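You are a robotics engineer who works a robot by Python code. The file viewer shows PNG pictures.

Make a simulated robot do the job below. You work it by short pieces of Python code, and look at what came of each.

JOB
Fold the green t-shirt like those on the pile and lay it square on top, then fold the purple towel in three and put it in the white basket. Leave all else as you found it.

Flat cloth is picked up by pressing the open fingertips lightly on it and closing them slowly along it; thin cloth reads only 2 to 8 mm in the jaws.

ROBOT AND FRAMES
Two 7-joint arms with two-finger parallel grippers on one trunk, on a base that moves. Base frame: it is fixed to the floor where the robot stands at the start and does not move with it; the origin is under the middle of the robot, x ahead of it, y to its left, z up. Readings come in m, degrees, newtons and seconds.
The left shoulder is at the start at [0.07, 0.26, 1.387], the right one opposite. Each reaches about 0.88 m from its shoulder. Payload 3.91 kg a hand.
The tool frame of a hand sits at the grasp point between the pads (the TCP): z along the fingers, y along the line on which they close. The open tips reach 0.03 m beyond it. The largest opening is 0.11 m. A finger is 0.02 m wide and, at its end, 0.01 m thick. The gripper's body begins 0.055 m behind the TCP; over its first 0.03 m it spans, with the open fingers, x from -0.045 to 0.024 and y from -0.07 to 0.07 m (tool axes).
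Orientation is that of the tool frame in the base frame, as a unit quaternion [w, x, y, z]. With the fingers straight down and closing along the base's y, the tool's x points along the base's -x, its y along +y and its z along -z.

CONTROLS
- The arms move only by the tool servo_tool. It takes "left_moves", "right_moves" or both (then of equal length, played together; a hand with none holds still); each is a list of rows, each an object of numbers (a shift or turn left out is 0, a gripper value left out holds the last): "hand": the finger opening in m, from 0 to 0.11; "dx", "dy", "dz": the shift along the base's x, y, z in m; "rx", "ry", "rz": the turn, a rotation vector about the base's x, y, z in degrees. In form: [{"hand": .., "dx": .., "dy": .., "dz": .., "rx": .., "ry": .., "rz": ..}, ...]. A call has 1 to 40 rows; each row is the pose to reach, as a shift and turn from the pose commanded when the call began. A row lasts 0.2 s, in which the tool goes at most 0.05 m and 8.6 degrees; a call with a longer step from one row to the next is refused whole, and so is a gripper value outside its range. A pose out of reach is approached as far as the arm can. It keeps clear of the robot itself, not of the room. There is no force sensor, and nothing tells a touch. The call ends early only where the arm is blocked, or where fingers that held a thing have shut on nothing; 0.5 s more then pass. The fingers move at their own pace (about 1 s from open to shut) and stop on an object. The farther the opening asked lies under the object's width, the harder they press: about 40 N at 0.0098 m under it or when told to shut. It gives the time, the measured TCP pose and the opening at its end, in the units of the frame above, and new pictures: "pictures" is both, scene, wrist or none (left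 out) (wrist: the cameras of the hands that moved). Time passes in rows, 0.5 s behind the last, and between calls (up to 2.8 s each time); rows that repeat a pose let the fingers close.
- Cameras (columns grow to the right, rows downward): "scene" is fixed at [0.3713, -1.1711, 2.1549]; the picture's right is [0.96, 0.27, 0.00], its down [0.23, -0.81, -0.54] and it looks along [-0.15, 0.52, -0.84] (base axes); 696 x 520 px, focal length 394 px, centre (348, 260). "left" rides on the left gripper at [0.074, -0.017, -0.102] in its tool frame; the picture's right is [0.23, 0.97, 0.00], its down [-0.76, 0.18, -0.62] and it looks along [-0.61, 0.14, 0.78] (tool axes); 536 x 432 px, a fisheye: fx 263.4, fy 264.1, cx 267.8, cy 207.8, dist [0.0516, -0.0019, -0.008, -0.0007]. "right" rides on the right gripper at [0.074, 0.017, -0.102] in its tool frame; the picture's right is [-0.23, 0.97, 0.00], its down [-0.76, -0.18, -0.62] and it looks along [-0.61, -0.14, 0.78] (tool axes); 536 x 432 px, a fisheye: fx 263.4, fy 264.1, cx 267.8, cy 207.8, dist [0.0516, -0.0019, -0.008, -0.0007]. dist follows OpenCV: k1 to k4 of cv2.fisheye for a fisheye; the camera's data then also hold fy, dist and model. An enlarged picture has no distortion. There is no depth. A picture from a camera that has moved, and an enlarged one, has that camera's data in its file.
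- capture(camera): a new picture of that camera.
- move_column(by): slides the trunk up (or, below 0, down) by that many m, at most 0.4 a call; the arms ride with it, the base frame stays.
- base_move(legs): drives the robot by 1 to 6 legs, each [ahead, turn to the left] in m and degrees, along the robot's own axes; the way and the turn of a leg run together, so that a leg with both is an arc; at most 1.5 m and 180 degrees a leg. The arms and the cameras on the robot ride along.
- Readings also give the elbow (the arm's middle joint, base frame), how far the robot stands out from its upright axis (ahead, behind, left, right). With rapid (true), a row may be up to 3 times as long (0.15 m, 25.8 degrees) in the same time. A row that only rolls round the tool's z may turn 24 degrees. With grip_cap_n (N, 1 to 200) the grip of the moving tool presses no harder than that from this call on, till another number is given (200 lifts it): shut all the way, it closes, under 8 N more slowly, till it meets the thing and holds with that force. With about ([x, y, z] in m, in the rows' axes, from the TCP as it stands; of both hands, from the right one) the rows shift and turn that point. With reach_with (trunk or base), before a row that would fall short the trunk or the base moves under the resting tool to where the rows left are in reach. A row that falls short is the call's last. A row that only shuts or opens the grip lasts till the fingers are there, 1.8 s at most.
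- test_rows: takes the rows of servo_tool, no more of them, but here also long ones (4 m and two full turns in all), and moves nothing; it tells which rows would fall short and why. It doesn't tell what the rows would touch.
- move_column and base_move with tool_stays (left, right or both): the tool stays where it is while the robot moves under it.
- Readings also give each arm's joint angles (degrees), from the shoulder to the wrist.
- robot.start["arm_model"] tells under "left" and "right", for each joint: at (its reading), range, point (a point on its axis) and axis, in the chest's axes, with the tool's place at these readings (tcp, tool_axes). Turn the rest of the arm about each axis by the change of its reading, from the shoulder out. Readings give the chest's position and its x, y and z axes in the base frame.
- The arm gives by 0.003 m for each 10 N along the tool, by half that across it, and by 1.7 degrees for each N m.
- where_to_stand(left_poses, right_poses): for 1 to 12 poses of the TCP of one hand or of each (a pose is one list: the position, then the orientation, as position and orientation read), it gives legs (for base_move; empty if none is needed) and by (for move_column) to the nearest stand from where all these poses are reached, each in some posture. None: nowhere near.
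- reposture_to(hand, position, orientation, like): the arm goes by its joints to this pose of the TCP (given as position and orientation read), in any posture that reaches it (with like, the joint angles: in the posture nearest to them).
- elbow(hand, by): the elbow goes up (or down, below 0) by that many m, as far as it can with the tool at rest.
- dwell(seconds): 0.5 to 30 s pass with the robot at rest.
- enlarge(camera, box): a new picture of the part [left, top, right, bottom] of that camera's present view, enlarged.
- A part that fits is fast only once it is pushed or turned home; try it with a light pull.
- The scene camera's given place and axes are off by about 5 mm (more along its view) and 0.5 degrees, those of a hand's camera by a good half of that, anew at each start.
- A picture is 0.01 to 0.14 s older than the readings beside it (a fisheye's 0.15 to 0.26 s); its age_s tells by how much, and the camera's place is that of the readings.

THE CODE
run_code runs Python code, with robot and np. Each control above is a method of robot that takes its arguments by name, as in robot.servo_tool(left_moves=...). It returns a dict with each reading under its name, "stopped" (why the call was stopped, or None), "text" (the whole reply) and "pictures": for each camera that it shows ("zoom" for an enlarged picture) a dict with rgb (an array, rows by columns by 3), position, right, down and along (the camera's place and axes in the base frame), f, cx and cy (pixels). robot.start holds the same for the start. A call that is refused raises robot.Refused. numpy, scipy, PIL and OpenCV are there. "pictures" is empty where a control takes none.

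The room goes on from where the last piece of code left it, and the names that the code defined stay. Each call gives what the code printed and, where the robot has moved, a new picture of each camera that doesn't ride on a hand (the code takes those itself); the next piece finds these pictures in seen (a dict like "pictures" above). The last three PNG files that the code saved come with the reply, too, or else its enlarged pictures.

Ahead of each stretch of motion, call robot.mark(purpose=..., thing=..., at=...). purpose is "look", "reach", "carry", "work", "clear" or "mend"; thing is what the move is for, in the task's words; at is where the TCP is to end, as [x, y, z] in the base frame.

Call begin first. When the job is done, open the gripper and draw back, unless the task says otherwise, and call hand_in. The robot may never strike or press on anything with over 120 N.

Request:
begin()

```text
The code runs in /workdir/runs/start0.
time_s: 0.0
left_position: [0.5232, 0.0683, 0.9534]
left_orientation: [0.0, 0.0, 1.0, 0.0]
left_grip_width: 0.1099
left_joint angles: [24.6, -8.3, -24.9, 85.5, 8.9, -111.4, 17.6]
left_elbow: [0.251, 0.193, 1.06]
right_position: [0.5083, -0.3587, 1.0157]
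right_orientation: [-0.002, 0.002, 1.0, 0.0]
right_grip_width: 0.1099
right_joint angles: [87.3, 46.1, -108.2, 96.4, -70.2, -3.9, 140.0]
right_elbow: [0.353, -0.513, 1.364]
trunk travel left (down, up): [-0.897, 0.043]
robot x, y, heading: [0.0024, -0.0008, 0.1]
stands out: [0.57, 0.28, 0.32, 0.59]
chest position: [0.0002, -0.0003, 1.3871]
chest axes: [[1.0, 0.0, -0.0002], [0.0, 1.0, 0.0002], [0.0002, -0.0002, 1.0]]
at 0 s; pictures: scene
```

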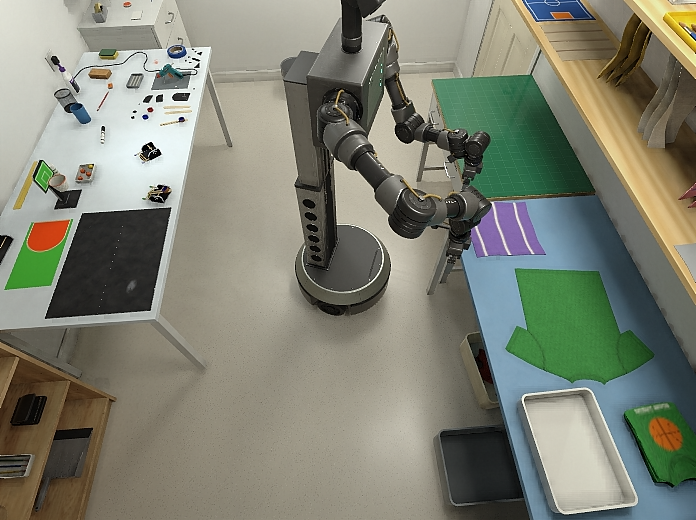

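```python
from PIL import Image
import json
print({k:v for k,v in robot.start.items() if k not in('pictures',)})
sc=robot.start['pictures']['scene']
print({k:v for k,v in sc.items() if k!='rgb'})
def sv(p,name):
    Image.fromarray(p['rgb']).save(name)
z1=robot.enlarge(camera='scene',box=[600,380,696,500])['pictures']['zoom']; sv(z1,'z1.png')
z2=robot.enlarge(camera='scene',box=[490,250,670,400])['pictures']['zoom']; sv(z2,'z2.png')
z3=robot.enlarge(camera='scene',box=[450,180,570,280])['pictures']['zoom']; sv(z3,'z3.png')
print({k:v for k,v in z1.items() if k!='rgb'}, z1['rgb'].shape)
```

```text
{'stopped': None, 'text': 'time_s: 0.0\nleft_position: [0.5232, 0.0683, 0.9534]\nleft_orientation: [0.0, 0.0, 1.0, 0.0]\nleft_grip_width: 0.1099\nleft_joint angles: [24.6, -8.3, -24.9, 85.5, 8.9, -111.4, 17.6]\nleft_elbow: [0.251, 0.193, 1.06]\nright_position: [0.5083, -0.3587, 1.0157]\nright_orientation: [-0.002, 0.002, 1.0, 0.0]\nright_grip_width: 0.1099\nright_joint angles: [87.3, 46.1, -108.2, 96.4, -70.2, -3.9, 140.0]\nright_elbow: [0.353, -0.513, 1.364]\ntrunk travel left (down, up): [-0.897, 0.043]\nrobot x, y, heading: [0.0024, -0.0008, 0.1]\nstands out: [0.57, 0.28, 0.32, 0.59]\nchest position: [0.0002, -0.0003, 1.3871]\nchest axes: [[1.0, 0.0, -0.0002], [0.0, 1.0, 0.0002], [0.0002, -0.0002, 1.0]]', 'time_s': 0.0, 'left_position': [0.5232, 0.0683, 0.9534], 'left_orientation': [0.0, 0.0, 1.0, 0.0], 'left_grip_width': 0.1099, 'left_joint angles': [24.6, -8.3, -24.9, 85.5, 8.9, -111.4, 17.6], 'left_elbow': [0.251, 0.193, 1.06], 'right_position': [0.5083, -0.3587, 1.0157], 'right_orientation': [-0.002, 0.002, 1.0, 0.0], 'right_grip_width': 0.1099, 'right_joint angles': [87.3, 46.1, -108.2, 96.4, -70.2, -3.9, 140.0], 'right_elbow': [0.353, -0.513, 1.364], 'trunk travel left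 (down, up)': [-0.897, 0.043], 'robot x, y, heading': [0.0024, -0.0008, 0.1], 'stands out': [0.57, 0.28, 0.32, 0.59], 'chest position': [0.0002, -0.0003, 1.3871], 'chest axes': [[1.0, 0.0, -0.0002], [0.0, 1.0, 0.0002], [0.0002, -0.0002, 1.0]], 'arm_model': {'left': {'at': [24.63, -8.28, -24.88, 85.5, 8.94, -111.41, 17.58], 'range': [[-66.0, 170.0], [-23.0, 147.0], [-147.0, 147.0], [2.0, 144.0], [-84.0, 84.0], [-115.0, 115.0], [-172.0, 172.0]], 'point': [[0.0698, 0.188, 0.0001], [0.0698, 0.2604, 0.0], [0.1166, 0.244, -0.1021], [0.2507, 0.1929, -0.3269], [0.4539, 0.0906, -0.2718], [0.5227, 0.0687, -0.2435], [0.5227, 0.0687, -0.2985]], 'axis': [[0.0, -1.0, 0.0002], [0.9089, 0.0001, 0.417], [-0.4126, 0.1442, 0.8994], [-0.4369, -0.8978, -0.0565], [-0.3486, 0.1111, 0.9307], [-0.3026, -0.9531, 0.0004], [-0.0007, 0.0006, 1.0]], 'slides': [False, False, False, False, False, False, False], 'tcp': [0.5228, 0.0686, -0.4335], 'tool_axes': [[-1.0, 0.0005, -0.0007], [0.0005, 1.0, -0.0006], [0.0007, -0.0006, -1.0]]}, 'right': {'at': [87.29, 46.13, -108.21, 96.37, -70.22, -3.92, 140.0], 'range': [[-66.0, 170.0], [-23.0, 147.0], [-147.0, 147.0], [2.0, 144.0], [-84.0, 84.0], [-115.0, 115.0], [-172.0, 172.0]], 'point': [[0.0698, -0.1875, 0.0001], [0.0698, -0.2599, 0.0001], [0.1483, -0.3417, -0.0036], [0.3525, -0.5123, -0.0228], [0.5126, -0.3618, -0.1037], [0.5084, -0.3584, -0.181], [0.5083, -0.3584, -0.236]], 'axis': [[0.0, -1.0, 0.0002], [-0.0471, -0.0002, -0.9989], [0.6923, -0.7209, -0.0325], [0.2698, 0.2168, 0.9382], [0.7623, -0.6434, -0.0705], [0.645, 0.7642, -0.0014], [-0.0025, 0.0003, -1.0]], 'slides': [False, False, False, False, False, False, False], 'tcp': [0.5079, -0.3584, -0.371], 'tool_axes': [[-1.0, 0.0029, 0.0025], [0.0029, 1.0, 0.0003], [-0.0025, 0.0003, -1.0]]}}}
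{'position': array([ 0.3713, -1.1711,  2.1549]), 'right': array([0.962 , 0.2731, 0.    ]), 'down': array([ 0.2302, -0.811 , -0.5379]), 'along': array([-0.1469,  0.5174, -0.843 ]), 'f': 393.6, 'cx': 348.0, 'cy': 260.0, 'age_s': 0.095}
{'position': array([ 0.3713, -1.1711,  2.1549]), 'right': array([0.962 , 0.2731, 0.    ]), 'down': array([ 0.2302, -0.811 , -0.5379]), 'along': array([-0.1469,  0.5174, -0.843 ]), 'f': 1705.8, 'cx': -812.0, 'cy': -520.0, 'age_s': 0.095} (520, 696, 3)
at 0 s; pictures: z1.png, z2.png, z3.png
```

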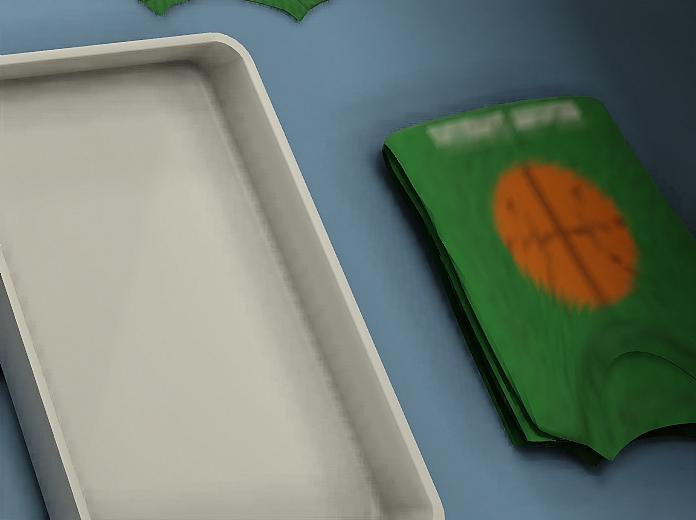

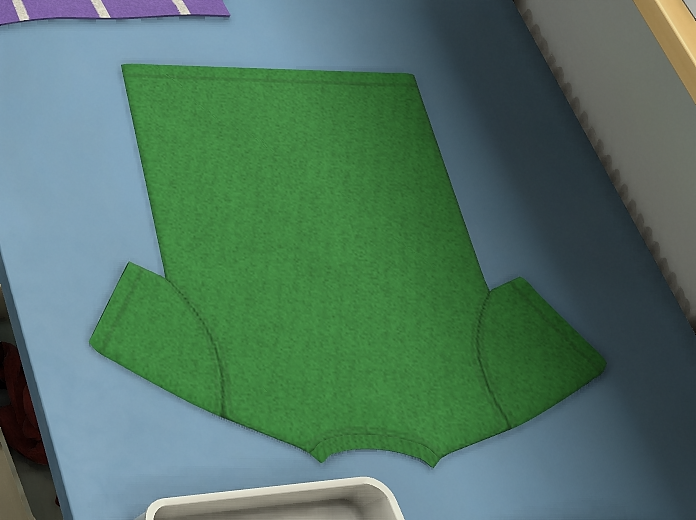

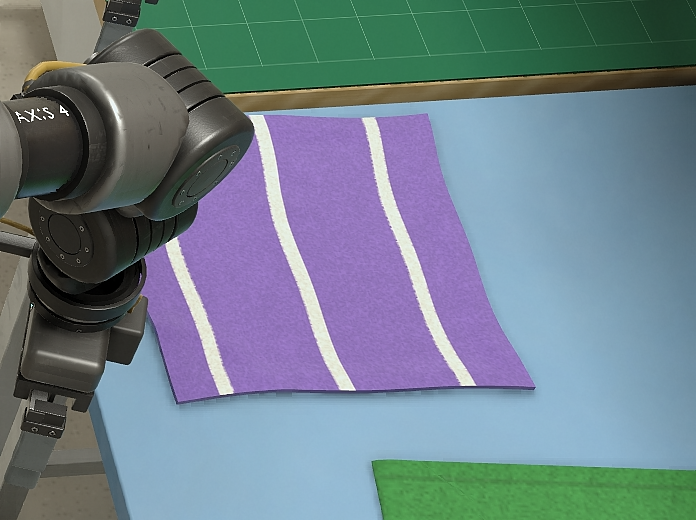

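```python
L0=robot.capture(camera='left')['pictures']['left']; sv(L0,'l0.png')
R0=robot.capture(camera='right')['pictures']['right']; sv(R0,'r0.png')
S0=robot.capture(camera='scene')['pictures']['scene']
Image.fromarray(S0['rgb']).resize((1392,1040),Image.LANCZOS).save('s0.png')
print({k:v for k,v in L0.items() if k!='rgb'})
print({k:v for k,v in R0.items() if k!='rgb'})
```

```text
{'position': array([0.4497, 0.0519, 1.0562]), 'right': array([-2.270e-01,  9.739e-01, -2.000e-04]), 'down': array([0.7615, 0.1776, 0.6233]), 'along': array([ 0.6071,  0.1413, -0.782 ]), 'f': 263.4, 'cx': 267.8, 'cy': 207.8, 'fy': 264.1, 'dist': array([ 0.0516, -0.0019, -0.008 , -0.0007]), 'model': 'fisheye', 'age_s': 0.22}
{'position': array([ 0.4339, -0.3411,  1.1195]), 'right': array([2.295e-01, 9.733e-01, 3.000e-04]), 'down': array([ 0.7631, -0.1801,  0.6207]), 'along': array([ 0.6043, -0.1422, -0.784 ]), 'f': 263.4, 'cx': 267.8, 'cy': 207.8, 'fy': 264.1, 'dist': array([ 0.0516, -0.0019, -0.008 , -0.0007]), 'model': 'fisheye', 'age_s': 0.188}
at 0 s; pictures: l0.png, r0.png, s0.png
```

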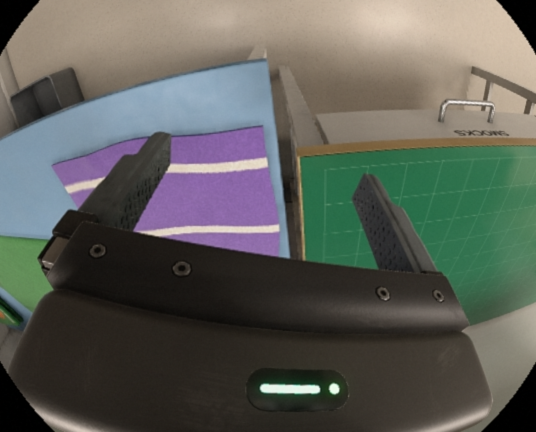

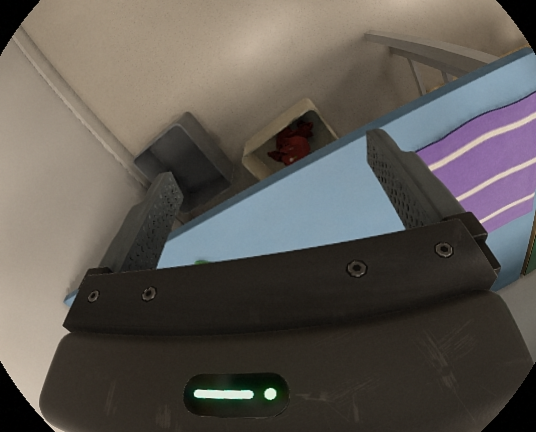

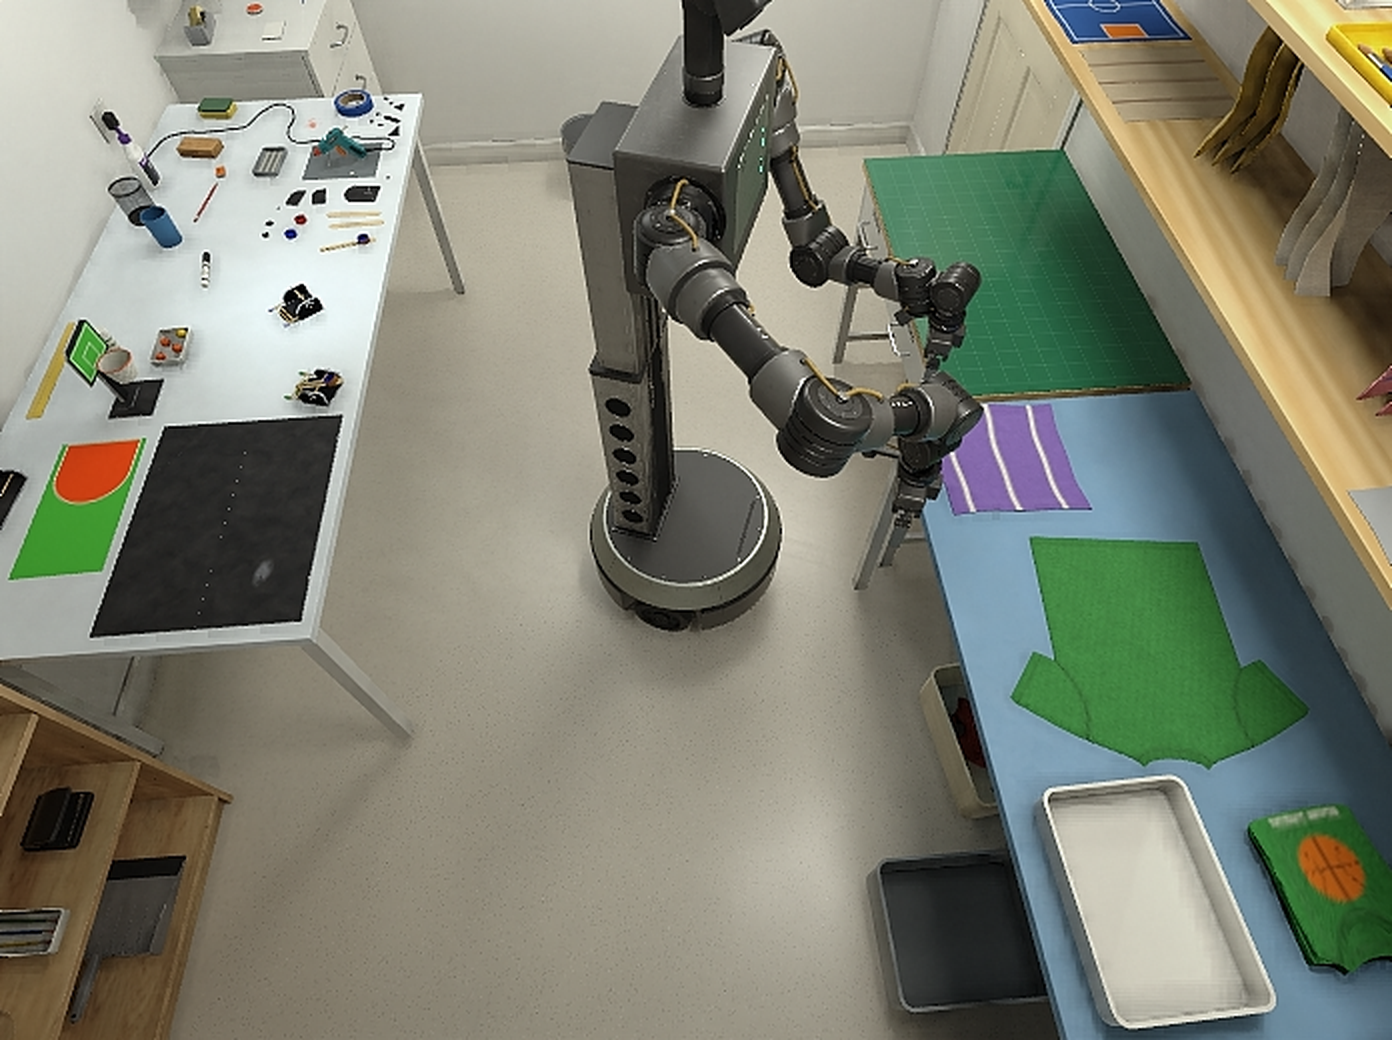

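```python
import cv2
def ray(p,u,v):
    if p.get('model')=='fisheye':
        K=np.array([[p['f'],0,p['cx']],[0,p['fy'],p['cy']],[0,0,1.]])
        x,y=(u-p['cx'])/p['f'],(v-p['cy'])/p['fy']
        td=np.hypot(x,y); k=p['dist']; t=td
        for _ in range(20):
            f=t*(1+k[0]*t**2+k[1]*t**4+k[2]*t**6+k[3]*t**8)-td
            df=1+3*k[0]*t**2+5*k[1]*t**4+7*k[2]*t**6+9*k[3]*t**8
            t-=f/df
        s=np.sin(t)/max(td,1e-9)
        d=x*s*np.array(p['right'])+y*s*np.array(p['down'])+np.cos(t)*np.array(p['along'])
    else:
        d=(u-p['cx'])/p['f']*np.array(p['right'])+(v-p['cy'])/p.get('fy',p['f'])*np.array(p['down'])+np.array(p['along'])
    return np.array(p['position']),d/np.linalg.norm(d)
def proj(p,P):
    P=np.asarray(P,float); d=P-np.array(p['position'])
    x=d@np.array(p['right']);y=d@np.array(p['down']);z=d@np.array(p['along'])
    if p.get('model')=='fisheye':
        r=np.hypot(x,y);t=np.arctan2(r,z);k=p['dist']
        td=t*(1+k[0]*t**2+k[1]*t**4+k[2]*t**6+k[3]*t**8)
        s=td/np.maximum(r,1e-9)
        return np.stack([p['cx']+p['f']*x*s,p['cy']+p['fy']*y*s],-1)
    return np.stack([p['cx']+p['f']*x/z,p['cy']+p.get('fy',p['f'])*y/z],-1)
def onz(p,u,v,z):
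    o,d=ray(p,u,v); return o+d*(z-o[2])/d[2]
def tri(*obs):
    A=np.zeros((3,3));b=np.zeros(3);rs=[]
    for p,u,v in obs:
        o,d=ray(p,u,v);M=np.eye(3)-np.outer(d,d);A+=M;b+=M@o;rs.append((o,M))
    X=np.linalg.solve(A,b)
    return X,[float(np.linalg.norm(M@(X-o))) for o,M in rs]
np.set_printoptions(precision=4,suppress=True)
zl=robot.enlarge(camera='left',box=[20,40,320,270])['pictures']['zoom']; sv(zl,'zl.png')
zr=robot.enlarge(camera='right',box=[370,30,536,260])['pictures']['zoom']; sv(zr,'zr.png')
print(tri((L0,53,165),(z3,177,403)))
```

```text
(array([ 0.6377, -0.1908,  0.8091]), [0.0016097720491416777, 0.001609772049141545])
at 0 s; pictures: zl.png, zr.png
```

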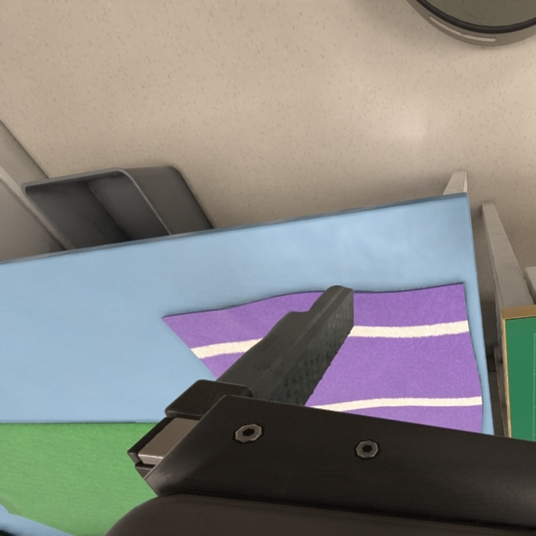

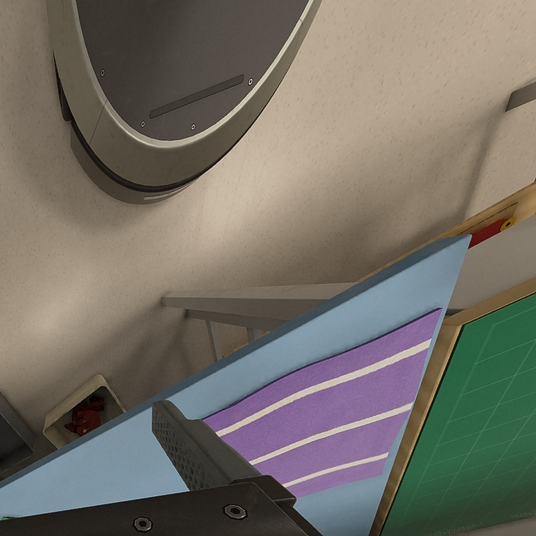

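```python
print(tri((zl,162,317),(z3,177,403)))
print(tri((zl,464,283),(zr,442,307)))  # towel near +y corner
print(tri((zl,467,194),(zr,471,235)))  # table corner
print(tri((zr,383,474),(z3,428,114)))
# stripes +y end
print(tri((zl,468,326),(zr,430,345)))
print(tri((zl,481,401),(zr,410,407),(z3,259,116)))
print(tri((zr,390,455),(z3,369,118)))
def topview(ps,z,x0,x1,y0,y1,res=0.002):
    # image: columns = -y to the right, rows = -x down
    ys=np.arange(y1,y0,-res); xs=np.arange(x1,x0,-res)
    X,Y=np.meshgrid(xs,ys,indexing='ij')
    P=np.stack([X,Y,np.full_like(X,z)],-1)
    out=np.zeros(X.shape+(3,),np.uint8)
    for p in ps:
        uv=proj(p,P).astype(np.float32)
        h,w=p['rgb'].shape[:2]
        m=(uv[...,0]>=0)&(uv[...,0]<=w-1)&(uv[...,1]>=0)&(uv[...,1]<=h-1)&(((P-p['position'])@np.array(p['along']))>0)
        im=cv2.remap(np.ascontiguousarray(p['rgb']),uv[...,0],uv[...,1],cv2.INTER_CUBIC)
        out[m]=im[m]
    return out
def grid(im,x0,x1,y0,y1,res,step=0.1):
    im=im.copy()
    for x in np.arange(np.ceil(x0/step)*step,x1,step):
        r=int(round((x1-x)/res)); 
        ov=im.copy(); cv2.line(ov,(0,r),(im.shape[1],r),(255,255,0),1); im=cv2.addWeighted(ov,.35,im,.65,0)
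        cv2.putText(im,'%.2f'%x,(2,r-2),0,0.4,(255,255,255),1)
    for y in np.arange(np.ceil(y0/step)*step,y1,step):
        c=int(round((y1-y)/res))
        ov=im.copy(); cv2.line(ov,(c,0),(c,im.shape[0]),(255,255,0),1); im=cv2.addWeighted(ov,.35,im,.65,0)
        cv2.putText(im,'%.2f'%y,(c+2,12),0,0.4,(255,255,255),1)
    return im
z4=robot.enlarge(camera='scene',box=[500,370,696,520])['pictures']['zoom']
im=topview([S0,z4,z3,z2,z1],0.805,0.4,1.45,-1.6,0.25,0.0015)
Image.fromarray(grid(im,0.4,1.45,-1.6,0.25,0.0015)).save('top.png')
```

```text
(array([ 0.6374, -0.1919,  0.8106]), [0.0016414192954067655, 0.0016414192954066426])
(array([0.5405, 0.0694, 0.8124]), [0.0008663324716451497, 0.0008663324716450876])
(array([0.479 , 0.0577, 0.8073]), [7.607435224993115e-05, 7.607435224992716e-05])
(array([0.8178, 0.1721, 0.8055]), [5.511513692636275e-05, 5.5115136926427834e-05])
(array([0.58  , 0.0817, 0.8143]), [0.0007478979845026007, 0.0007478979845026012])
(array([0.6732, 0.1204, 0.8111]), [0.0030623038778544807, 0.0013800417150248556, 0.0039729200687234545])
(array([0.7681, 0.1519, 0.8078]), [0.0005150733527421927, 0.0005150733527424115])
at 0 s; pictures: top.png
```

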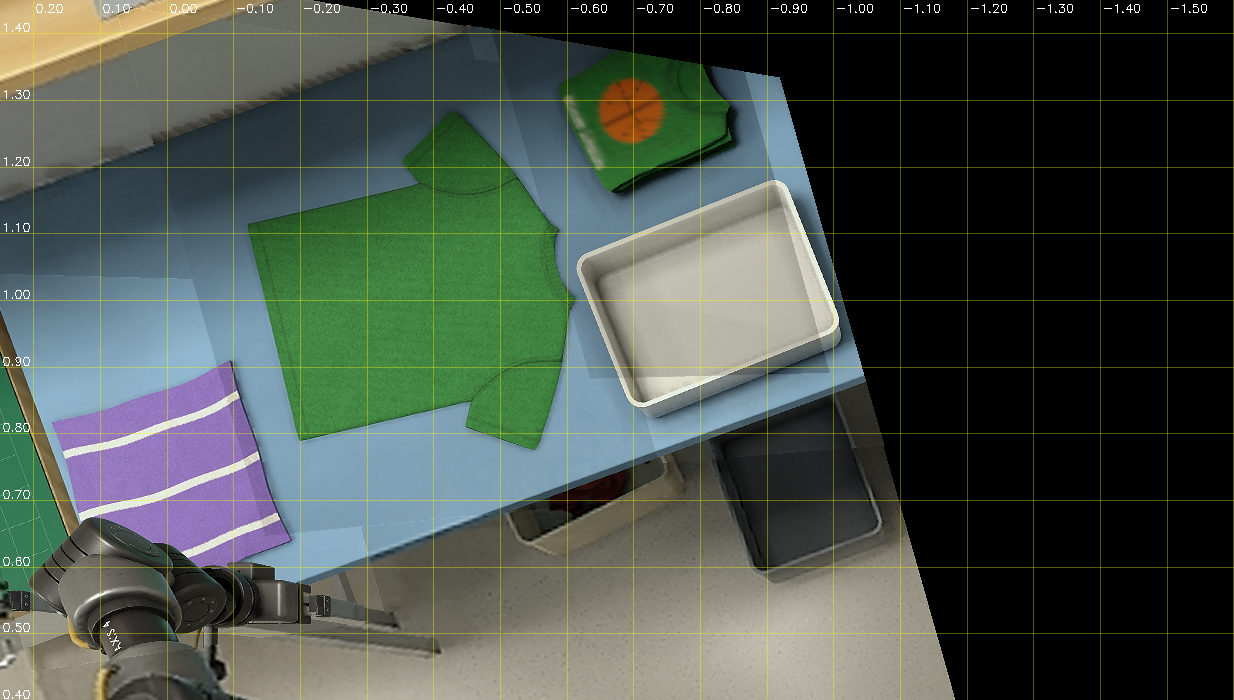

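```python
za=robot.enlarge(camera='scene',box=[616,420,696,500])['pictures']['zoom']; sv(za,'za.png')
zb=robot.enlarge(camera='scene',box=[400,300,600,520])['pictures']['zoom']; sv(zb,'zb.png')
zc=robot.enlarge(camera='scene',box=[420,0,696,330])['pictures']['zoom']; sv(zc,'zc.png')
```

```text
at 0 s; pictures: za.png, zb.png, zc.png
```

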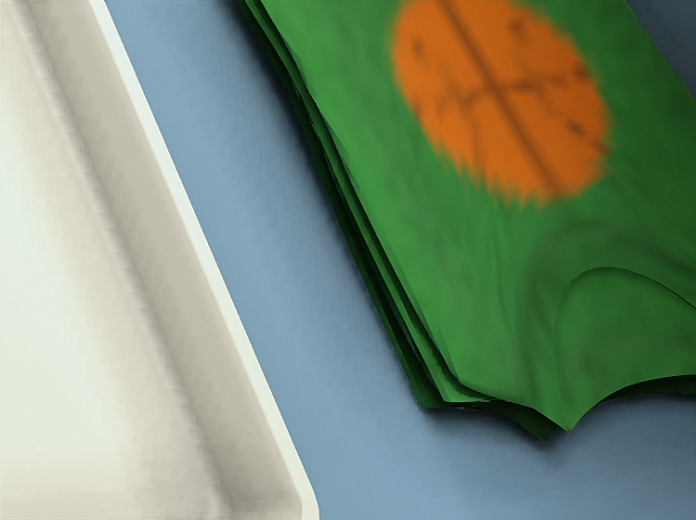

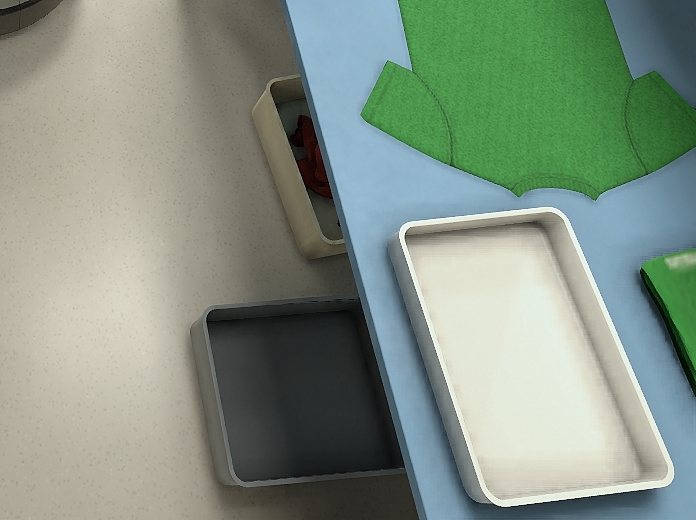

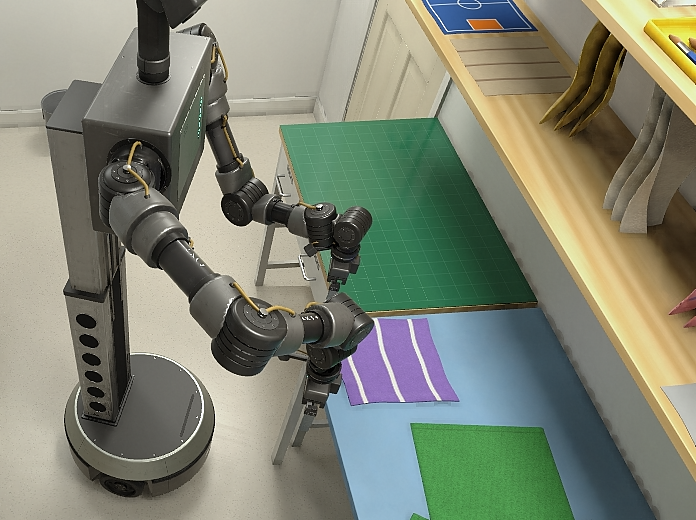

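```python
ZT=0.807
A=onz(zl,467,194,ZT); B=onz(zb,424,519,ZT); C=onz(zb,288,0,ZT)
print(A,B,C)
d=B-A; th=np.degrees(np.arctan2(d[0],-d[1])); print('table angle',th, np.degrees(np.arctan2((B-C)[0],-(B-C)[1])))
TH=np.radians(20.3)
U=np.array([np.cos(TH),np.sin(TH),0]);V=np.array([-np.sin(TH),np.cos(TH),0]);Z=np.array([0,0,1.])
def T(P): P=np.asarray(P); return np.array([P@U,P@V,P[2]])
def Bs(u,v,z): return u*U+v*V+z*Z
print('edge',T(A),T(B),T(C))
print('back edge',T(onz(zc,540,308,ZT)),T(onz(zc,656,519,ZT)))
def onu(p,a,b,u):
    o,d=ray(p,a,b); return o+d*(u-o@U)/(d@U)
for zz in (1.2,1.3,1.4,1.5): print('shelf front',zz,T(onz(zc,415,0,zz)),T(onz(zc,696,450,zz)),'back',T(onz(zc,520,0,zz)),T(onz(zc,562,70,zz)))
print('bins floor', T(onz(zb,191,330,0)),T(onz(zb,222,484,0)),T(onz(zb,252,115,0)),T(onz(zb,305,255,0)))
for zz in (0.1,0.15,0.2): print('bins rim',zz,T(onz(zb,205,310,zz)),T(onz(zb,232,484,zz)),T(onz(zb,266,82,zz)),T(onz(zb,322,242,zz)))
print('leg',T(onz(zc,275,462,0)),T(onz(zc,296,443,0)))
sh={'hemN':(122,65),'hemF':(414,74),'pitN':(166,279),'pitF':(489,291),'cuffN_lo':(129,262),'cuffN_hi':(89,343),'cuffF_lo':(521,277),'cuffF_hi':(607,366),'shN':(222,416),'shF':(511,428),'neckN':(322,463),'neckF':(435,468),'neckC':(378,450)}
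SH={k:T(onz(z2,*v,ZT+0.002)) for k,v in sh.items()}
for k,v in SH.items(): print(k,v)
for zz in (0.81,0.83,0.85):
  print('pile',zz,[T(onz(z1,*q,zz))[:2] for q in [(385,143),(600,97),(535,430),(610,460),(515,445),(597,467)]])
for zz in (0.87,0.89): print('basket',zz,[T(onz(zb,*q,zz))[:2] for q in [(397,222),(562,205),(678,485),(485,508)]])
```

```text
[0.4791 0.0577 0.807 ] [ 0.8833 -1.0468  0.807 ] [ 0.6505 -0.3859  0.807 ]
table angle 20.100667466284722 19.40578622200057
edge [ 0.4694 -0.1121  0.807 ] [ 0.4653 -1.2883  0.807 ] [ 0.4762 -0.5877  0.807 ]
back edge [ 1.1619 -0.1112  0.807 ] [ 1.1598 -0.7607  0.807 ]
shelf front 1.2 [0.9498 0.8441 1.2   ] [ 0.9414 -0.778   1.2   ] back [1.2802 0.8183 1.2   ] [1.2367 0.4176 1.2   ]
shelf front 1.3 [0.8442 0.6272 1.3   ] [ 0.8367 -0.825   1.3   ] back [1.14   0.6041 1.3   ] [1.1011 0.2454 1.3   ]
shelf front 1.4 [0.7387 0.4102 1.4   ] [ 0.7321 -0.8721  1.4   ] back [0.9999 0.3899 1.4   ] [0.9655 0.0731 1.4   ]
shelf front 1.5 [0.6331 0.1933 1.5   ] [ 0.6274 -0.9191  1.5   ] back [0.8597 0.1757 1.5   ] [ 0.83   -0.0991  1.5   ]
bins floor [ 0.3946 -0.9582  0.    ] [ 0.4014 -1.2379  0.    ] [ 0.6329 -0.5008  0.    ] [ 0.6762 -0.8269  0.    ]
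bins rim 0.1 [ 0.4096 -0.9357  0.1   ] [ 0.3987 -1.2388  0.1   ] [ 0.6518 -0.4582  0.1   ] [ 0.6851 -0.8223  0.1   ]
bins rim 0.15 [ 0.3982 -0.9427  0.15  ] [ 0.3876 -1.2385  0.15  ] [ 0.6345 -0.4769  0.15  ] [ 0.667  -0.8321  0.15  ]
bins rim 0.2 [ 0.3868 -0.9498  0.2   ] [ 0.3765 -1.2382  0.2   ] [ 0.6173 -0.4956  0.2   ] [ 0.6489 -0.842   0.2   ]
leg [ 0.5265 -0.137   0.    ] [ 0.6259 -0.0593  0.    ]
hemN [ 0.6705 -0.4642  0.809 ]
hemF [ 1.0013 -0.5021  0.809 ]
pitN [ 0.6364 -0.7252  0.809 ]
pitF [ 0.9686 -0.7644  0.809 ]
cuffN_lo [ 0.6036 -0.7034  0.809 ]
cuffN_hi [ 0.5355 -0.7872  0.809 ]
cuffF_lo [ 1.0091 -0.7519  0.809 ]
cuffF_hi [ 1.0516 -0.8516  0.809 ]
shN [ 0.6452 -0.8711  0.809 ]
shF [ 0.9258 -0.9049  0.809 ]
neckN [ 0.7265 -0.9237  0.809 ]
neckF [ 0.8343 -0.9369  0.809 ]
neckC [ 0.786  -0.9157  0.809 ]
pile 0.81 [array([ 0.8571, -1.0289]), array([ 1.0351, -1.0095]), array([ 0.8748, -1.2191]), array([ 0.917 , -1.2404]), array([ 0.8566, -1.2267]), array([ 0.906 , -1.2437])]
pile 0.83 [array([ 0.8435, -1.0319]), array([ 1.0188, -1.0127]), array([ 0.861 , -1.2192]), array([ 0.9025, -1.2402]), array([ 0.843 , -1.2268]), array([ 0.8917, -1.2435])]
pile 0.85 [array([ 0.8299, -1.0348]), array([ 1.0026, -1.0159]), array([ 0.8471, -1.2194]), array([ 0.888, -1.24 ]), array([ 0.8294, -1.2268]), array([ 0.8773, -1.2432])]
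basket 0.87 [array([ 0.5143, -0.9564]), array([ 0.7449, -0.9517]), array([ 0.7486, -1.276 ]), array([ 0.5148, -1.2805])]
basket 0.89 [array([ 0.5053, -0.9606]), array([ 0.7324, -0.956 ]), array([ 0.7361, -1.2753]), array([ 0.5059, -1.2797])]
at 0 s; pictures: none, as the robot has not moved
```

```python
zd=robot.enlarge(camera='scene',box=[500,0,696,147])['pictures']['zoom']; sv(zd,'zd.png')
ze=robot.enlarge(camera='scene',box=[560,140,696,400])['pictures']['zoom']; sv(ze,'ze.png')
zf=robot.enlarge(camera='left',box=[400,220,536,400])['pictures']['zoom']; sv(zf,'zf.png')
```

```text
at 0 s; pictures: zd.png, ze.png, zf.png
```

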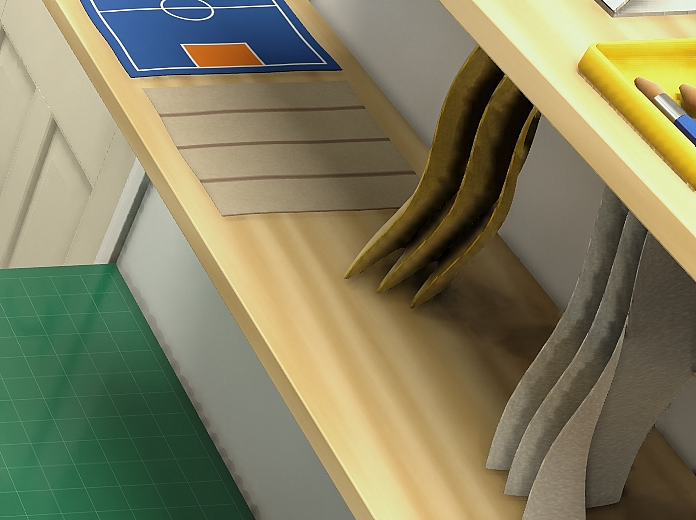

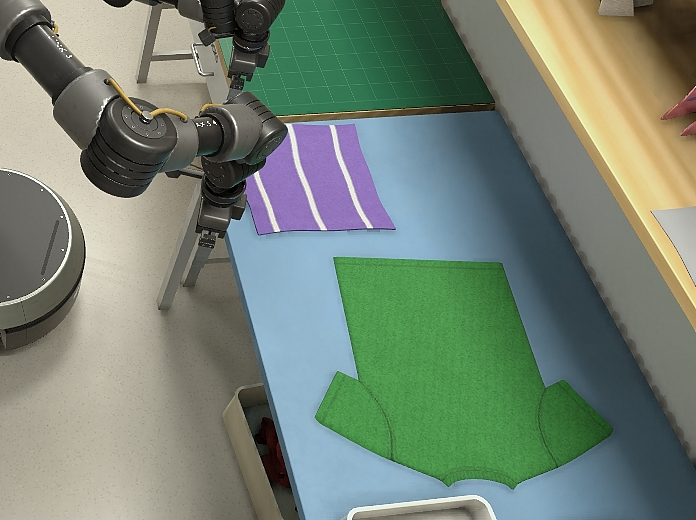

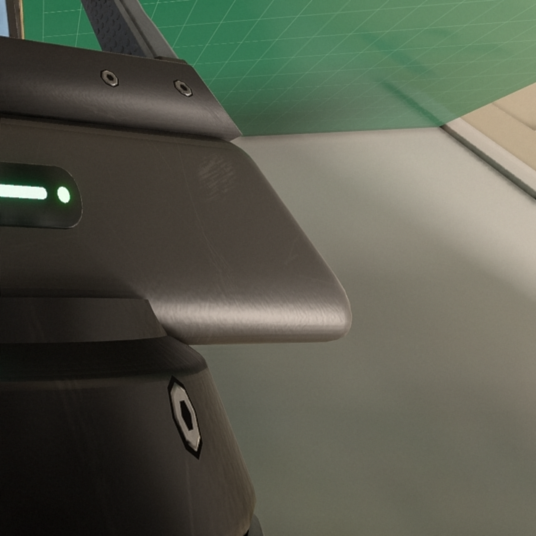

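```python
for uw in (1.165,1.19):
    for q in [(312,0),(428,150),(500,235),(560,312),(655,428)]:
        print(uw,T(onu(zd,*q,uw)))
for zz in (1.26,1.28):
    print(zz,'front top',T(onz(zd,58,0,zz)),T(onz(zd,378,519,zz)))
print('front bottom',T(onu(zd,40,0,0.87)),T(onu(zd,358,519,0.87)))
from scipy.spatial.transform import Rotation as Rot
AM=robot.start['arm_model']
def fk(side,q,full=False):
    m=AM[side]; R=np.eye(3); t=np.zeros(3); pts=[]
    for i in range(7):
        p=np.array(m['point'][i]); a=np.array(m['axis'][i]); a=a/np.linalg.norm(a)
        pts.append(R@p+t)
        Ri=Rot.from_rotvec(a*np.radians(q[i]-m['at'][i])).as_matrix()
        t=R@(p-Ri@p)+t; R=R@Ri
    tcp=R@np.array(m['tcp'])+t; Rt=R@np.array(m['tool_axes']).T
    return (tcp,Rt,np.array(pts)) if full else (tcp,Rt)
for s in('left','right'):
    print(s,fk(s,[0,0,0,0,0,0,0],True))
```

```text
1.165 [1.165  0.6199 1.2921]
1.165 [1.165  0.2823 1.2852]
1.165 [1.165  0.1112 1.2867]
1.165 [ 1.165  -0.0217  1.2841]
1.165 [ 1.165  -0.2044  1.2837]
1.19 [1.19   0.6576 1.2745]
1.19 [1.19   0.3132 1.2674]
1.19 [1.19   0.1386 1.2689]
1.19 [1.19   0.0029 1.2663]
1.19 [ 1.19   -0.1835  1.2659]
1.26 front top [0.8768 0.7146 1.26  ] [ 0.8707 -0.2816  1.26  ]
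1.28 front top [0.856  0.6712 1.28  ] [ 0.8499 -0.3027  1.28  ]
front bottom [0.87   0.7523 1.2435] [ 0.87   -0.2615  1.2424]
left (array([ 0.0699,  0.2602, -0.878 ]), array([[-1.    , -0.0001,  0.0001],
       [-0.0001,  1.    , -0.    ],
       [-0.0001, -0.    , -1.    ]]), array([[ 0.0698,  0.188 ,  0.0001],
       [ 0.0698,  0.2604,  0.    ],
       [ 0.0698,  0.2603, -0.1135],
       [ 0.1008,  0.2603, -0.3784],
       [ 0.07  ,  0.2603, -0.6104],
       [ 0.0699,  0.2602, -0.688 ],
       [ 0.0699,  0.2602, -0.743 ]]))
right (array([ 0.0698, -0.2601, -0.8779]), array([[-1.    ,  0.    ,  0.0002],
       [ 0.    ,  1.    , -0.0001],
       [-0.0002, -0.0001, -1.    ]]), array([[ 0.0698, -0.1875,  0.0001],
       [ 0.0698, -0.2599,  0.0001],
       [ 0.0698, -0.26  , -0.1133],
       [ 0.1008, -0.2601, -0.3783],
       [ 0.07  , -0.26  , -0.6104],
       [ 0.0699, -0.2601, -0.6879],
       [ 0.0699, -0.2601, -0.7429]]))
at 0 s; pictures: none, as the robot has not moved
```

```python
zg=robot.enlarge(camera='scene',box=[500,310,616,396])['pictures']['zoom']; sv(zg,'zg.png')
zh=robot.enlarge(camera='scene',box=[560,310,676,396])['pictures']['zoom']; sv(zh,'zh.png')
zi=robot.enlarge(camera='scene',box=[270,10,430,330])['pictures']['zoom']; sv(zi,'zi.png')
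```

```text
at 0 s; pictures: zg.png, zh.png, zi.png
```

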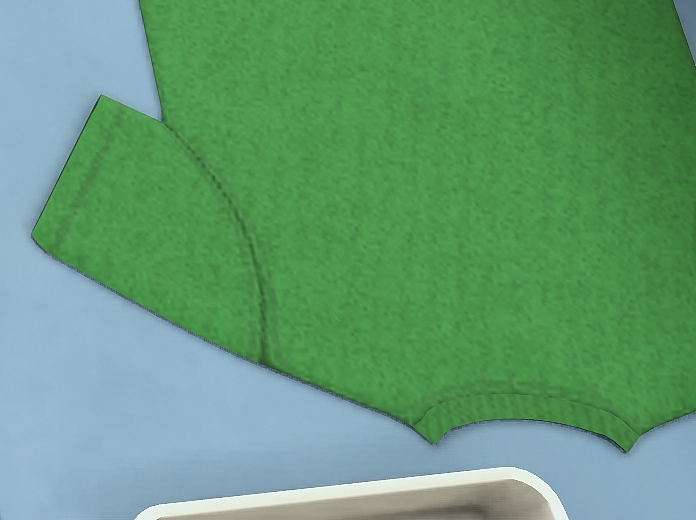

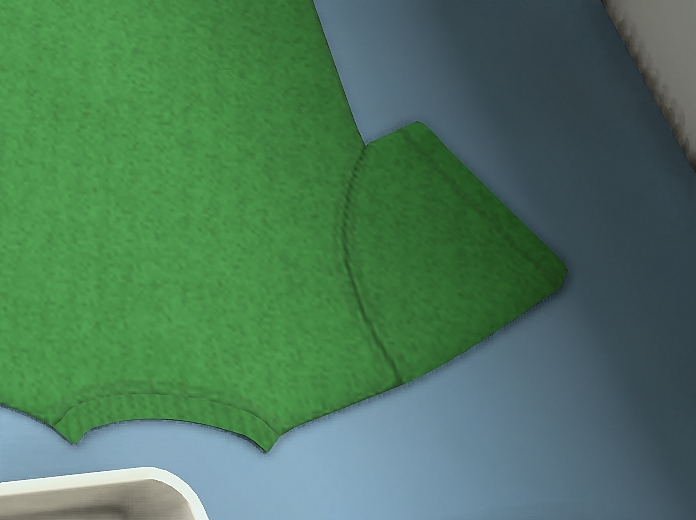

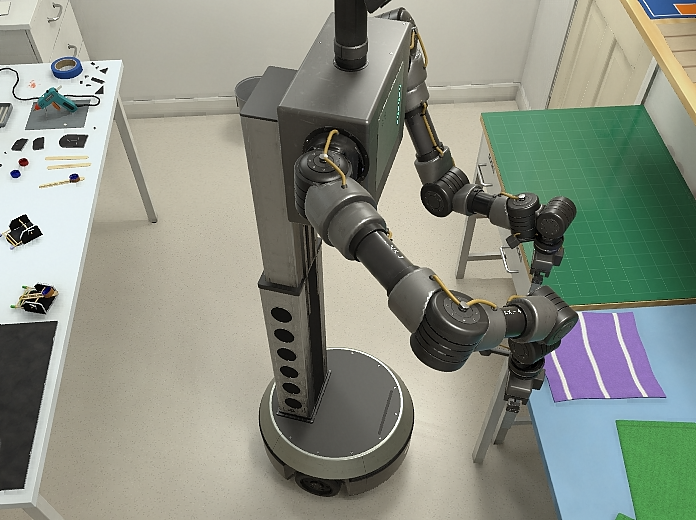

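```python
def ony(p,a,b,y):
    o,d=ray(p,a,b); return o+d*(y-o[1])/d[1]
for yy in(-0.14,-0.16): print([ony(zi,*q,yy) for q in [(278,106),(378,118),(289,220),(376,200)]])
print('column',[ony(zi,*q,-0.07) for q in [(258,287),(303,287),(277,414),(314,420)]])
for zz in (0.2,0.25): print('base',[onz(zi,*q,zz) for q in [(414,415),(259,415),(337,480),(337,348)]])
# shirt frame
hm=(SH['hemN']+SH['hemF'])/2; nm=(SH['neckN']+SH['neckF'])/2; pm=(SH['pitN']+SH['pitF'])/2
eL=(nm-hm); eL/=np.linalg.norm(eL); eS=np.array([-eL[1],eL[0],0])
print(eL,eS,np.degrees(np.arctan2(eS[1],eS[0])))
for k,v in SH.items(): print(k,np.round([(v-hm)@eS,(v-hm)@eL],4))
O=Bs(hm[0],hm[1],0); ES=Bs(*eS); EL=Bs(*eL)
def SL(s,l,z): return O+s*ES+l*EL+z*Z
def toSL(P): P=np.asarray(P); return np.array([(P-O)@ES,(P-O)@EL,P[2]])
print(O,ES,EL,np.degrees(np.arctan2(ES[1],ES[0])))
from scipy.optimize import least_squares
R0m=np.array([[-1,0,0],[0,1,0],[0,0,-1.]])
def Rz(a): return Rot.from_euler('z',a,degrees=True).as_matrix()
def Rax(ax,a): return Rot.from_rotvec(np.array(ax)*np.radians(a)).as_matrix()
def quat(R): q=Rot.from_matrix(R).as_quat(); return [q[3],q[0],q[1],q[2]]
def Rq(q): return Rot.from_quat([q[1],q[2],q[3],q[0]]).as_matrix()
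def ik(side,P,R,base,hz,q0,w=0.002):
    Rb=Rz(base[2]); p=Rb.T@(np.array(P)-np.array([base[0],base[1],hz])); Rr=Rb.T@R
    rg=np.array(AM[side]['range']); q0=np.clip(np.array(q0,float),rg[:,0]+1,rg[:,1]-1)
    def f(q):
        t,Rt=fk(side,q)
        return np.r_[(t-p)*10,Rot.from_matrix(Rt@Rr.T).as_rotvec()*2,w*np.radians(q-q0)]
    r=least_squares(f,q0,bounds=(rg[:,0]+0.5,rg[:,1]-0.5),x_scale=50)
    t,Rt,pts=fk(side,r.x,True)
    W=(Rb@pts.T).T+np.array([base[0],base[1],hz])
    return r.x,np.linalg.norm(t-p),np.degrees(np.linalg.norm(Rot.from_matrix(Rt@Rr.T).as_rotvec())),W
```

```text
[array([-0.0501, -0.14  ,  1.4545]), array([ 0.1406, -0.14  ,  1.4644]), array([-0.0496, -0.14  ,  1.1849]), array([ 0.1446, -0.14  ,  1.2833])]
[array([-0.042 , -0.16  ,  1.4681]), array([ 0.1451, -0.16  ,  1.4778]), array([-0.0414, -0.16  ,  1.2037]), array([ 0.149 , -0.16  ,  1.3002])]
column [array([-0.1873, -0.07  ,  0.8597]), array([-0.0563, -0.07  ,  0.898 ]), array([-0.1948, -0.07  ,  0.2002]), array([-0.0545, -0.07  ,  0.2217])]
base [array([0.2801, 0.0606, 0.2   ]), array([-0.2557, -0.0916,  0.2   ]), array([ 0.086 , -0.2628,  0.2   ]), array([-0.0708,  0.2761,  0.2   ])]
base [array([0.2824, 0.0291, 0.25  ]), array([-0.2397, -0.1192,  0.25  ]), array([ 0.0933, -0.286 ,  0.25  ]), array([-0.0595,  0.2391,  0.25  ])]
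[-0.1232 -0.9924  0.    ] [ 0.9924 -0.1232  0.    ] -7.074696022736789
hemN [-0.1665  0.0016]
hemF [ 0.1665 -0.0016]
pitN [-0.1681  0.2648]
pitF [0.1663 0.2628]
cuffN_lo [-0.2034  0.2472]
cuffN_hi [-0.2607  0.3387]
cuffF_lo [0.205  0.2454]
cuffF_hi [0.2595 0.3391]
shN [-0.1415  0.4085]
shF [0.1412 0.4075]
neckN [-0.0543  0.4507]
neckF [0.0543 0.4505]
neckC [0.0038 0.4354]
[ 0.9516 -0.1631  0.    ] [0.9735 0.2288 0.    ] [ 0.2288 -0.9735  0.    ] 13.225303977263213
at 0 s; pictures: none, as the robot has not moved
```

```python
nb=[T(onz(zb,*q,ZT)) for q in [(392,258),(466,490)]]; fb=[T(onz(z1,*q,ZT+0.004)) for q in [(215,100),(375,490)]]
print(nb,fb)
for zz in (0.86,0.88,0.9):
    print(zz,[T(onz(zb,*q,zz))[:2] for q in [(400,240),(476,485)]],[T(onz(z1,*q,zz))[:2] for q in [(252,60),(440,500)]])
print('white table corner',onz(S0,158,317,0.75),onz(S0,211,47,0.75))
bp=Bs(0.29,-0.62,0); base=(bp[0],bp[1],20.5); print(base)
HS=np.degrees(np.arctan2(ES[1],ES[0]))
def Rt(yaw,tilt=0): # yaw from the shirt's axes; tilt>0 leans the hand away from the robot
    return Rax(-EL,tilt)@Rz(HS+yaw)@R0m
qL=[20,10,-20,80,0,-100,0];qR=[20,10,-20,80,0,-100,0]
zt=ZT+0.03
for name,side,P,R,hz in [
 ('n hem','left',SL(-0.155,0.03,zt),Rt(0),1.387),('n hem end','left',SL(-0.035,0.03,zt+0.01),Rt(0,45),1.387),
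 ('n cuff','right',SL(-0.208,0.308,zt),Rt(58),1.387),('n cuff end','right',SL(0.02,0.318,zt+0.01),Rt(58,35),1.387),
 ('f hem','left',SL(0.155,0.03,zt),Rt(0),1.17),('f hem end','left',SL(0.03,0.03,zt+0.01),Rt(0,-35),1.17),
 ('f cuff','right',SL(0.208,0.308,zt),Rt(-58),1.17),('f cuff end','right',SL(-0.02,0.318,zt+0.01),Rt(-58,-35),1.17)]:
    q,e,a,W=ik(side,P,R,base,hz,qL)
    print(name,np.round(q),round(e,4),round(a,1),'elbow',T(W[3]),'wrist',T(W[5]))
```

```text
[array([ 0.5202, -0.9901,  0.807 ]), array([ 0.5264, -1.2633,  0.807 ])] [array([ 0.7419, -0.9891,  0.811 ]), array([ 0.7481, -1.245 ,  0.811 ])]
0.86 [array([ 0.5154, -0.9776]), array([ 0.517 , -1.2579])] [array([ 0.7515, -0.9722]), array([ 0.7584, -1.2531])]
0.88 [array([ 0.5065, -0.9815]), array([ 0.5081, -1.2574])] [array([ 0.739 , -0.9761]), array([ 0.7458, -1.2527])]
0.9 [array([ 0.4976, -0.9853]), array([ 0.4992, -1.2569])] [array([ 0.7265, -0.98  ]), array([ 0.7332, -1.2523])]
white table corner [-0.5104 -0.7621  0.75  ] [-1.1721  1.0212  0.75  ]
(np.float64(0.4870878950128689), np.float64(-0.4808798005031323), 20.5)
n hem [  1.   1. -26.  98.   7. -99.  11.] 0.0 0.0 elbow [ 0.3949 -0.3681  1.0092] wrist [ 0.6784 -0.4938  1.027 ]
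n hem end [  50.  -13.   -4.   10.    0. -102.    8.] 0.0157 4.3 elbow [ 0.6609 -0.4468  1.1741] wrist [ 0.9083 -0.5184  0.9997]
n cuff [-12.   4. -23. 111.  -7. -99. -21.] 0.0 0.0 elbow [ 0.3101 -0.8937  1.0111] wrist [ 0.5916 -0.7631  1.027 ]
n cuff end [  45.   -5.    5.   23.   -9. -103.  -39.] 0.0 0.0 elbow [ 0.6502 -0.8468  1.1437] wrist [ 0.9247 -0.8145  1.0026]
f hem [  58.  -13.   -9.   41.    4. -100.    5.] 0.0 0.0 elbow [ 0.6868 -0.4512  1.002 ] wrist [ 0.986 -0.532  1.027]
f hem end [ 24.   3. -30. 109.   6. -96.  18.] 0.0 0.0 elbow [ 0.5379 -0.3552  0.8352] wrist [ 0.7538 -0.5032  1.0027]
f cuff [  60.   -6.   -9.   40.   25. -100.   50.] 0.0 0.0 elbow [ 0.7002 -0.8345  1.0063] wrist [ 1.0045 -0.8144  1.027 ]
f cuff end [  17.   17.  -34.  128.    0. -106.  101.] 0.0 0.0 elbow [ 0.4942 -0.9708  0.8266] wrist [ 0.6688 -0.7828  1.0027]
at 0 s; pictures: none, as the robot has not moved
```

```python
def swivel(side,q):
    t,R,p=fk(side,q,True); S=p[1];E=p[3];W=p[5]
    a=(W-S)/np.linalg.norm(W-S); e=(E-S)-a*((E-S)@a); dn=-Z+a*a[2]; dn/=np.linalg.norm(dn)
    out=np.cross(a,dn)*(1 if side=='left' else -1)
    return np.degrees(np.arctan2(e@out,e@dn))
def iks(side,P,R,base,hz,q0,sw):
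    Rb=Rz(base[2]); p=Rb.T@(np.array(P)-np.array([base[0],base[1],hz])); Rr=Rb.T@R
    rg=np.array(AM[side]['range']); q0=np.clip(np.array(q0,float),rg[:,0]+1,rg[:,1]-1)
    def f(q):
        t,Rt_=fk(side,q)
        return np.r_[(t-p)*10,Rot.from_matrix(Rt_@Rr.T).as_rotvec()*2,0.03*np.radians(swivel(side,q)-sw)]
    r=least_squares(f,q0,bounds=(rg[:,0]+2,rg[:,1]-2),x_scale=50)
    t,Rt_,pts=fk(side,r.x,True)
    W=(Rb@pts.T).T+np.array([base[0],base[1],hz])
    return r.x,np.linalg.norm(t-p),np.degrees(np.linalg.norm(Rot.from_matrix(Rt_@Rr.T).as_rotvec())),W
print(swivel('left',AM['left']['at']),swivel('right',AM['right']['at']))
bp=Bs(0.315,-0.62,0); base=(bp[0],bp[1],21); print(base)
q0=[20,30,-40,80,0,-80,0]
for hz in (1.26,):
 for name,side,P,R in [
 ('n hem pre','left',SL(-0.155,0.03,zt+.07),Rt(0)),('n hem','left',SL(-0.155,0.03,zt),Rt(0)),('n hem end','left',SL(-0.035,0.03,zt+0.01),Rt(0,40)),
 ('n cuff pre','right',SL(-0.208,0.308,zt+.07),Rt(58)),('n cuff','right',SL(-0.208,0.308,zt),Rt(58)),('n cuff end','right',SL(0.02,0.318,zt+0.01),Rt(58,35)),
 ('f hem','left',SL(0.155,0.03,zt),Rt(0)),('f hem end','left',SL(0.03,0.03,zt+0.01),Rt(0,-35)),
 ('f cuff','right',SL(0.208,0.308,zt),Rt(-58)),('f cuff end','right',SL(-0.02,0.318,zt+0.01),Rt(-58,-35)),
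 ('f cuff','right',SL(0.208,0.308,zt),Rt(122)),('f cuff end','right',SL(-0.02,0.318,zt+0.01),Rt(122,-35))]:
    q,e,a,W=iks(side,P,R,base,hz,q0,45)
    print(name,np.round(q),round(e,4),round(a,1),round(swivel(side,q)),'elbow',T(W[3]),'j5',T(W[4]))
```

```text
2.306594434154366 119.07808751071842
(np.float64(0.5105351183781663), np.float64(-0.47220640921380086), 21)
n hem pre [  -1.    3.  -28.  132.    4. -113.   17.] 0.0365 16.3 3 elbow [ 0.4023 -0.3504  0.881 ] j5 [ 0.5764 -0.4474  1.0038]
n hem [  -1.    1.  -26.  122.    1. -113.   17.] 0.0163 7.1 0 elbow [ 0.4006 -0.3656  0.8809] j5 [ 0.5967 -0.4568  0.9704]
n hem end [  59.  -11.   16.    4.  -55. -113.   61.] 0.0408 0.5 94 elbow [ 0.7176 -0.4192  1.0938] j5 [ 0.9069 -0.4658  0.9641]
n cuff pre [  52.   25. -123.  142.   82. -113.   -7.] 0.0439 8.6 79 elbow [ 0.6588 -1.0137  1.0306] j5 [ 0.5303 -0.8187  1.0123]
n cuff [  45.   27. -118.  138.   82. -113.  -13.] 0.0072 5.0 74 elbow [ 0.6251 -1.0245  1.0017] j5 [ 0.518  -0.8168  0.9866]
n cuff end [  60.  -12.  -17.    4.   73. -113. -112.] 0.0446 0.5 -102 elbow [ 0.7203 -0.7902  1.0994] j5 [ 0.9109 -0.7449  0.9712]
f hem [ 60.  -9. -13.  23. -41. -80.  47.] 0.0 0.0 45 elbow [ 0.7197 -0.423   1.0996] j5 [ 0.9411 -0.4701  1.0399]
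f hem end [ 33.  15. -42.  99. -70. -76. 107.] 0.0 0.0 45 elbow [ 0.6044 -0.2814  0.9624] j5 [ 0.7697 -0.4325  1.0304]
f cuff [ 59.   1.  -7.  25. -49. -81. 117.] 0.0 0.0 45 elbow [ 0.729  -0.8803  1.0933] j5 [ 0.9567 -0.8742  1.039 ]
f cuff end [ 18.  30. -55. 122.   8. -92. 116.] 0.0 0.0 45 elbow [ 0.5134 -1.0448  0.9424] j5 [ 0.629  -0.8442  0.9772]
f cuff [ 59.   1.  -7.  25. -49. -81. -63.] 0.0 0.0 45 elbow [ 0.729  -0.8803  1.0932] j5 [ 0.9567 -0.8743  1.039 ]
f cuff end [ 18.  30. -55. 122.   8. -92. -64.] 0.0 0.0 45 elbow [ 0.5133 -1.0448  0.9424] j5 [ 0.629  -0.8442  0.9772]
at 0 s; pictures: none, as the robot has not moved
```

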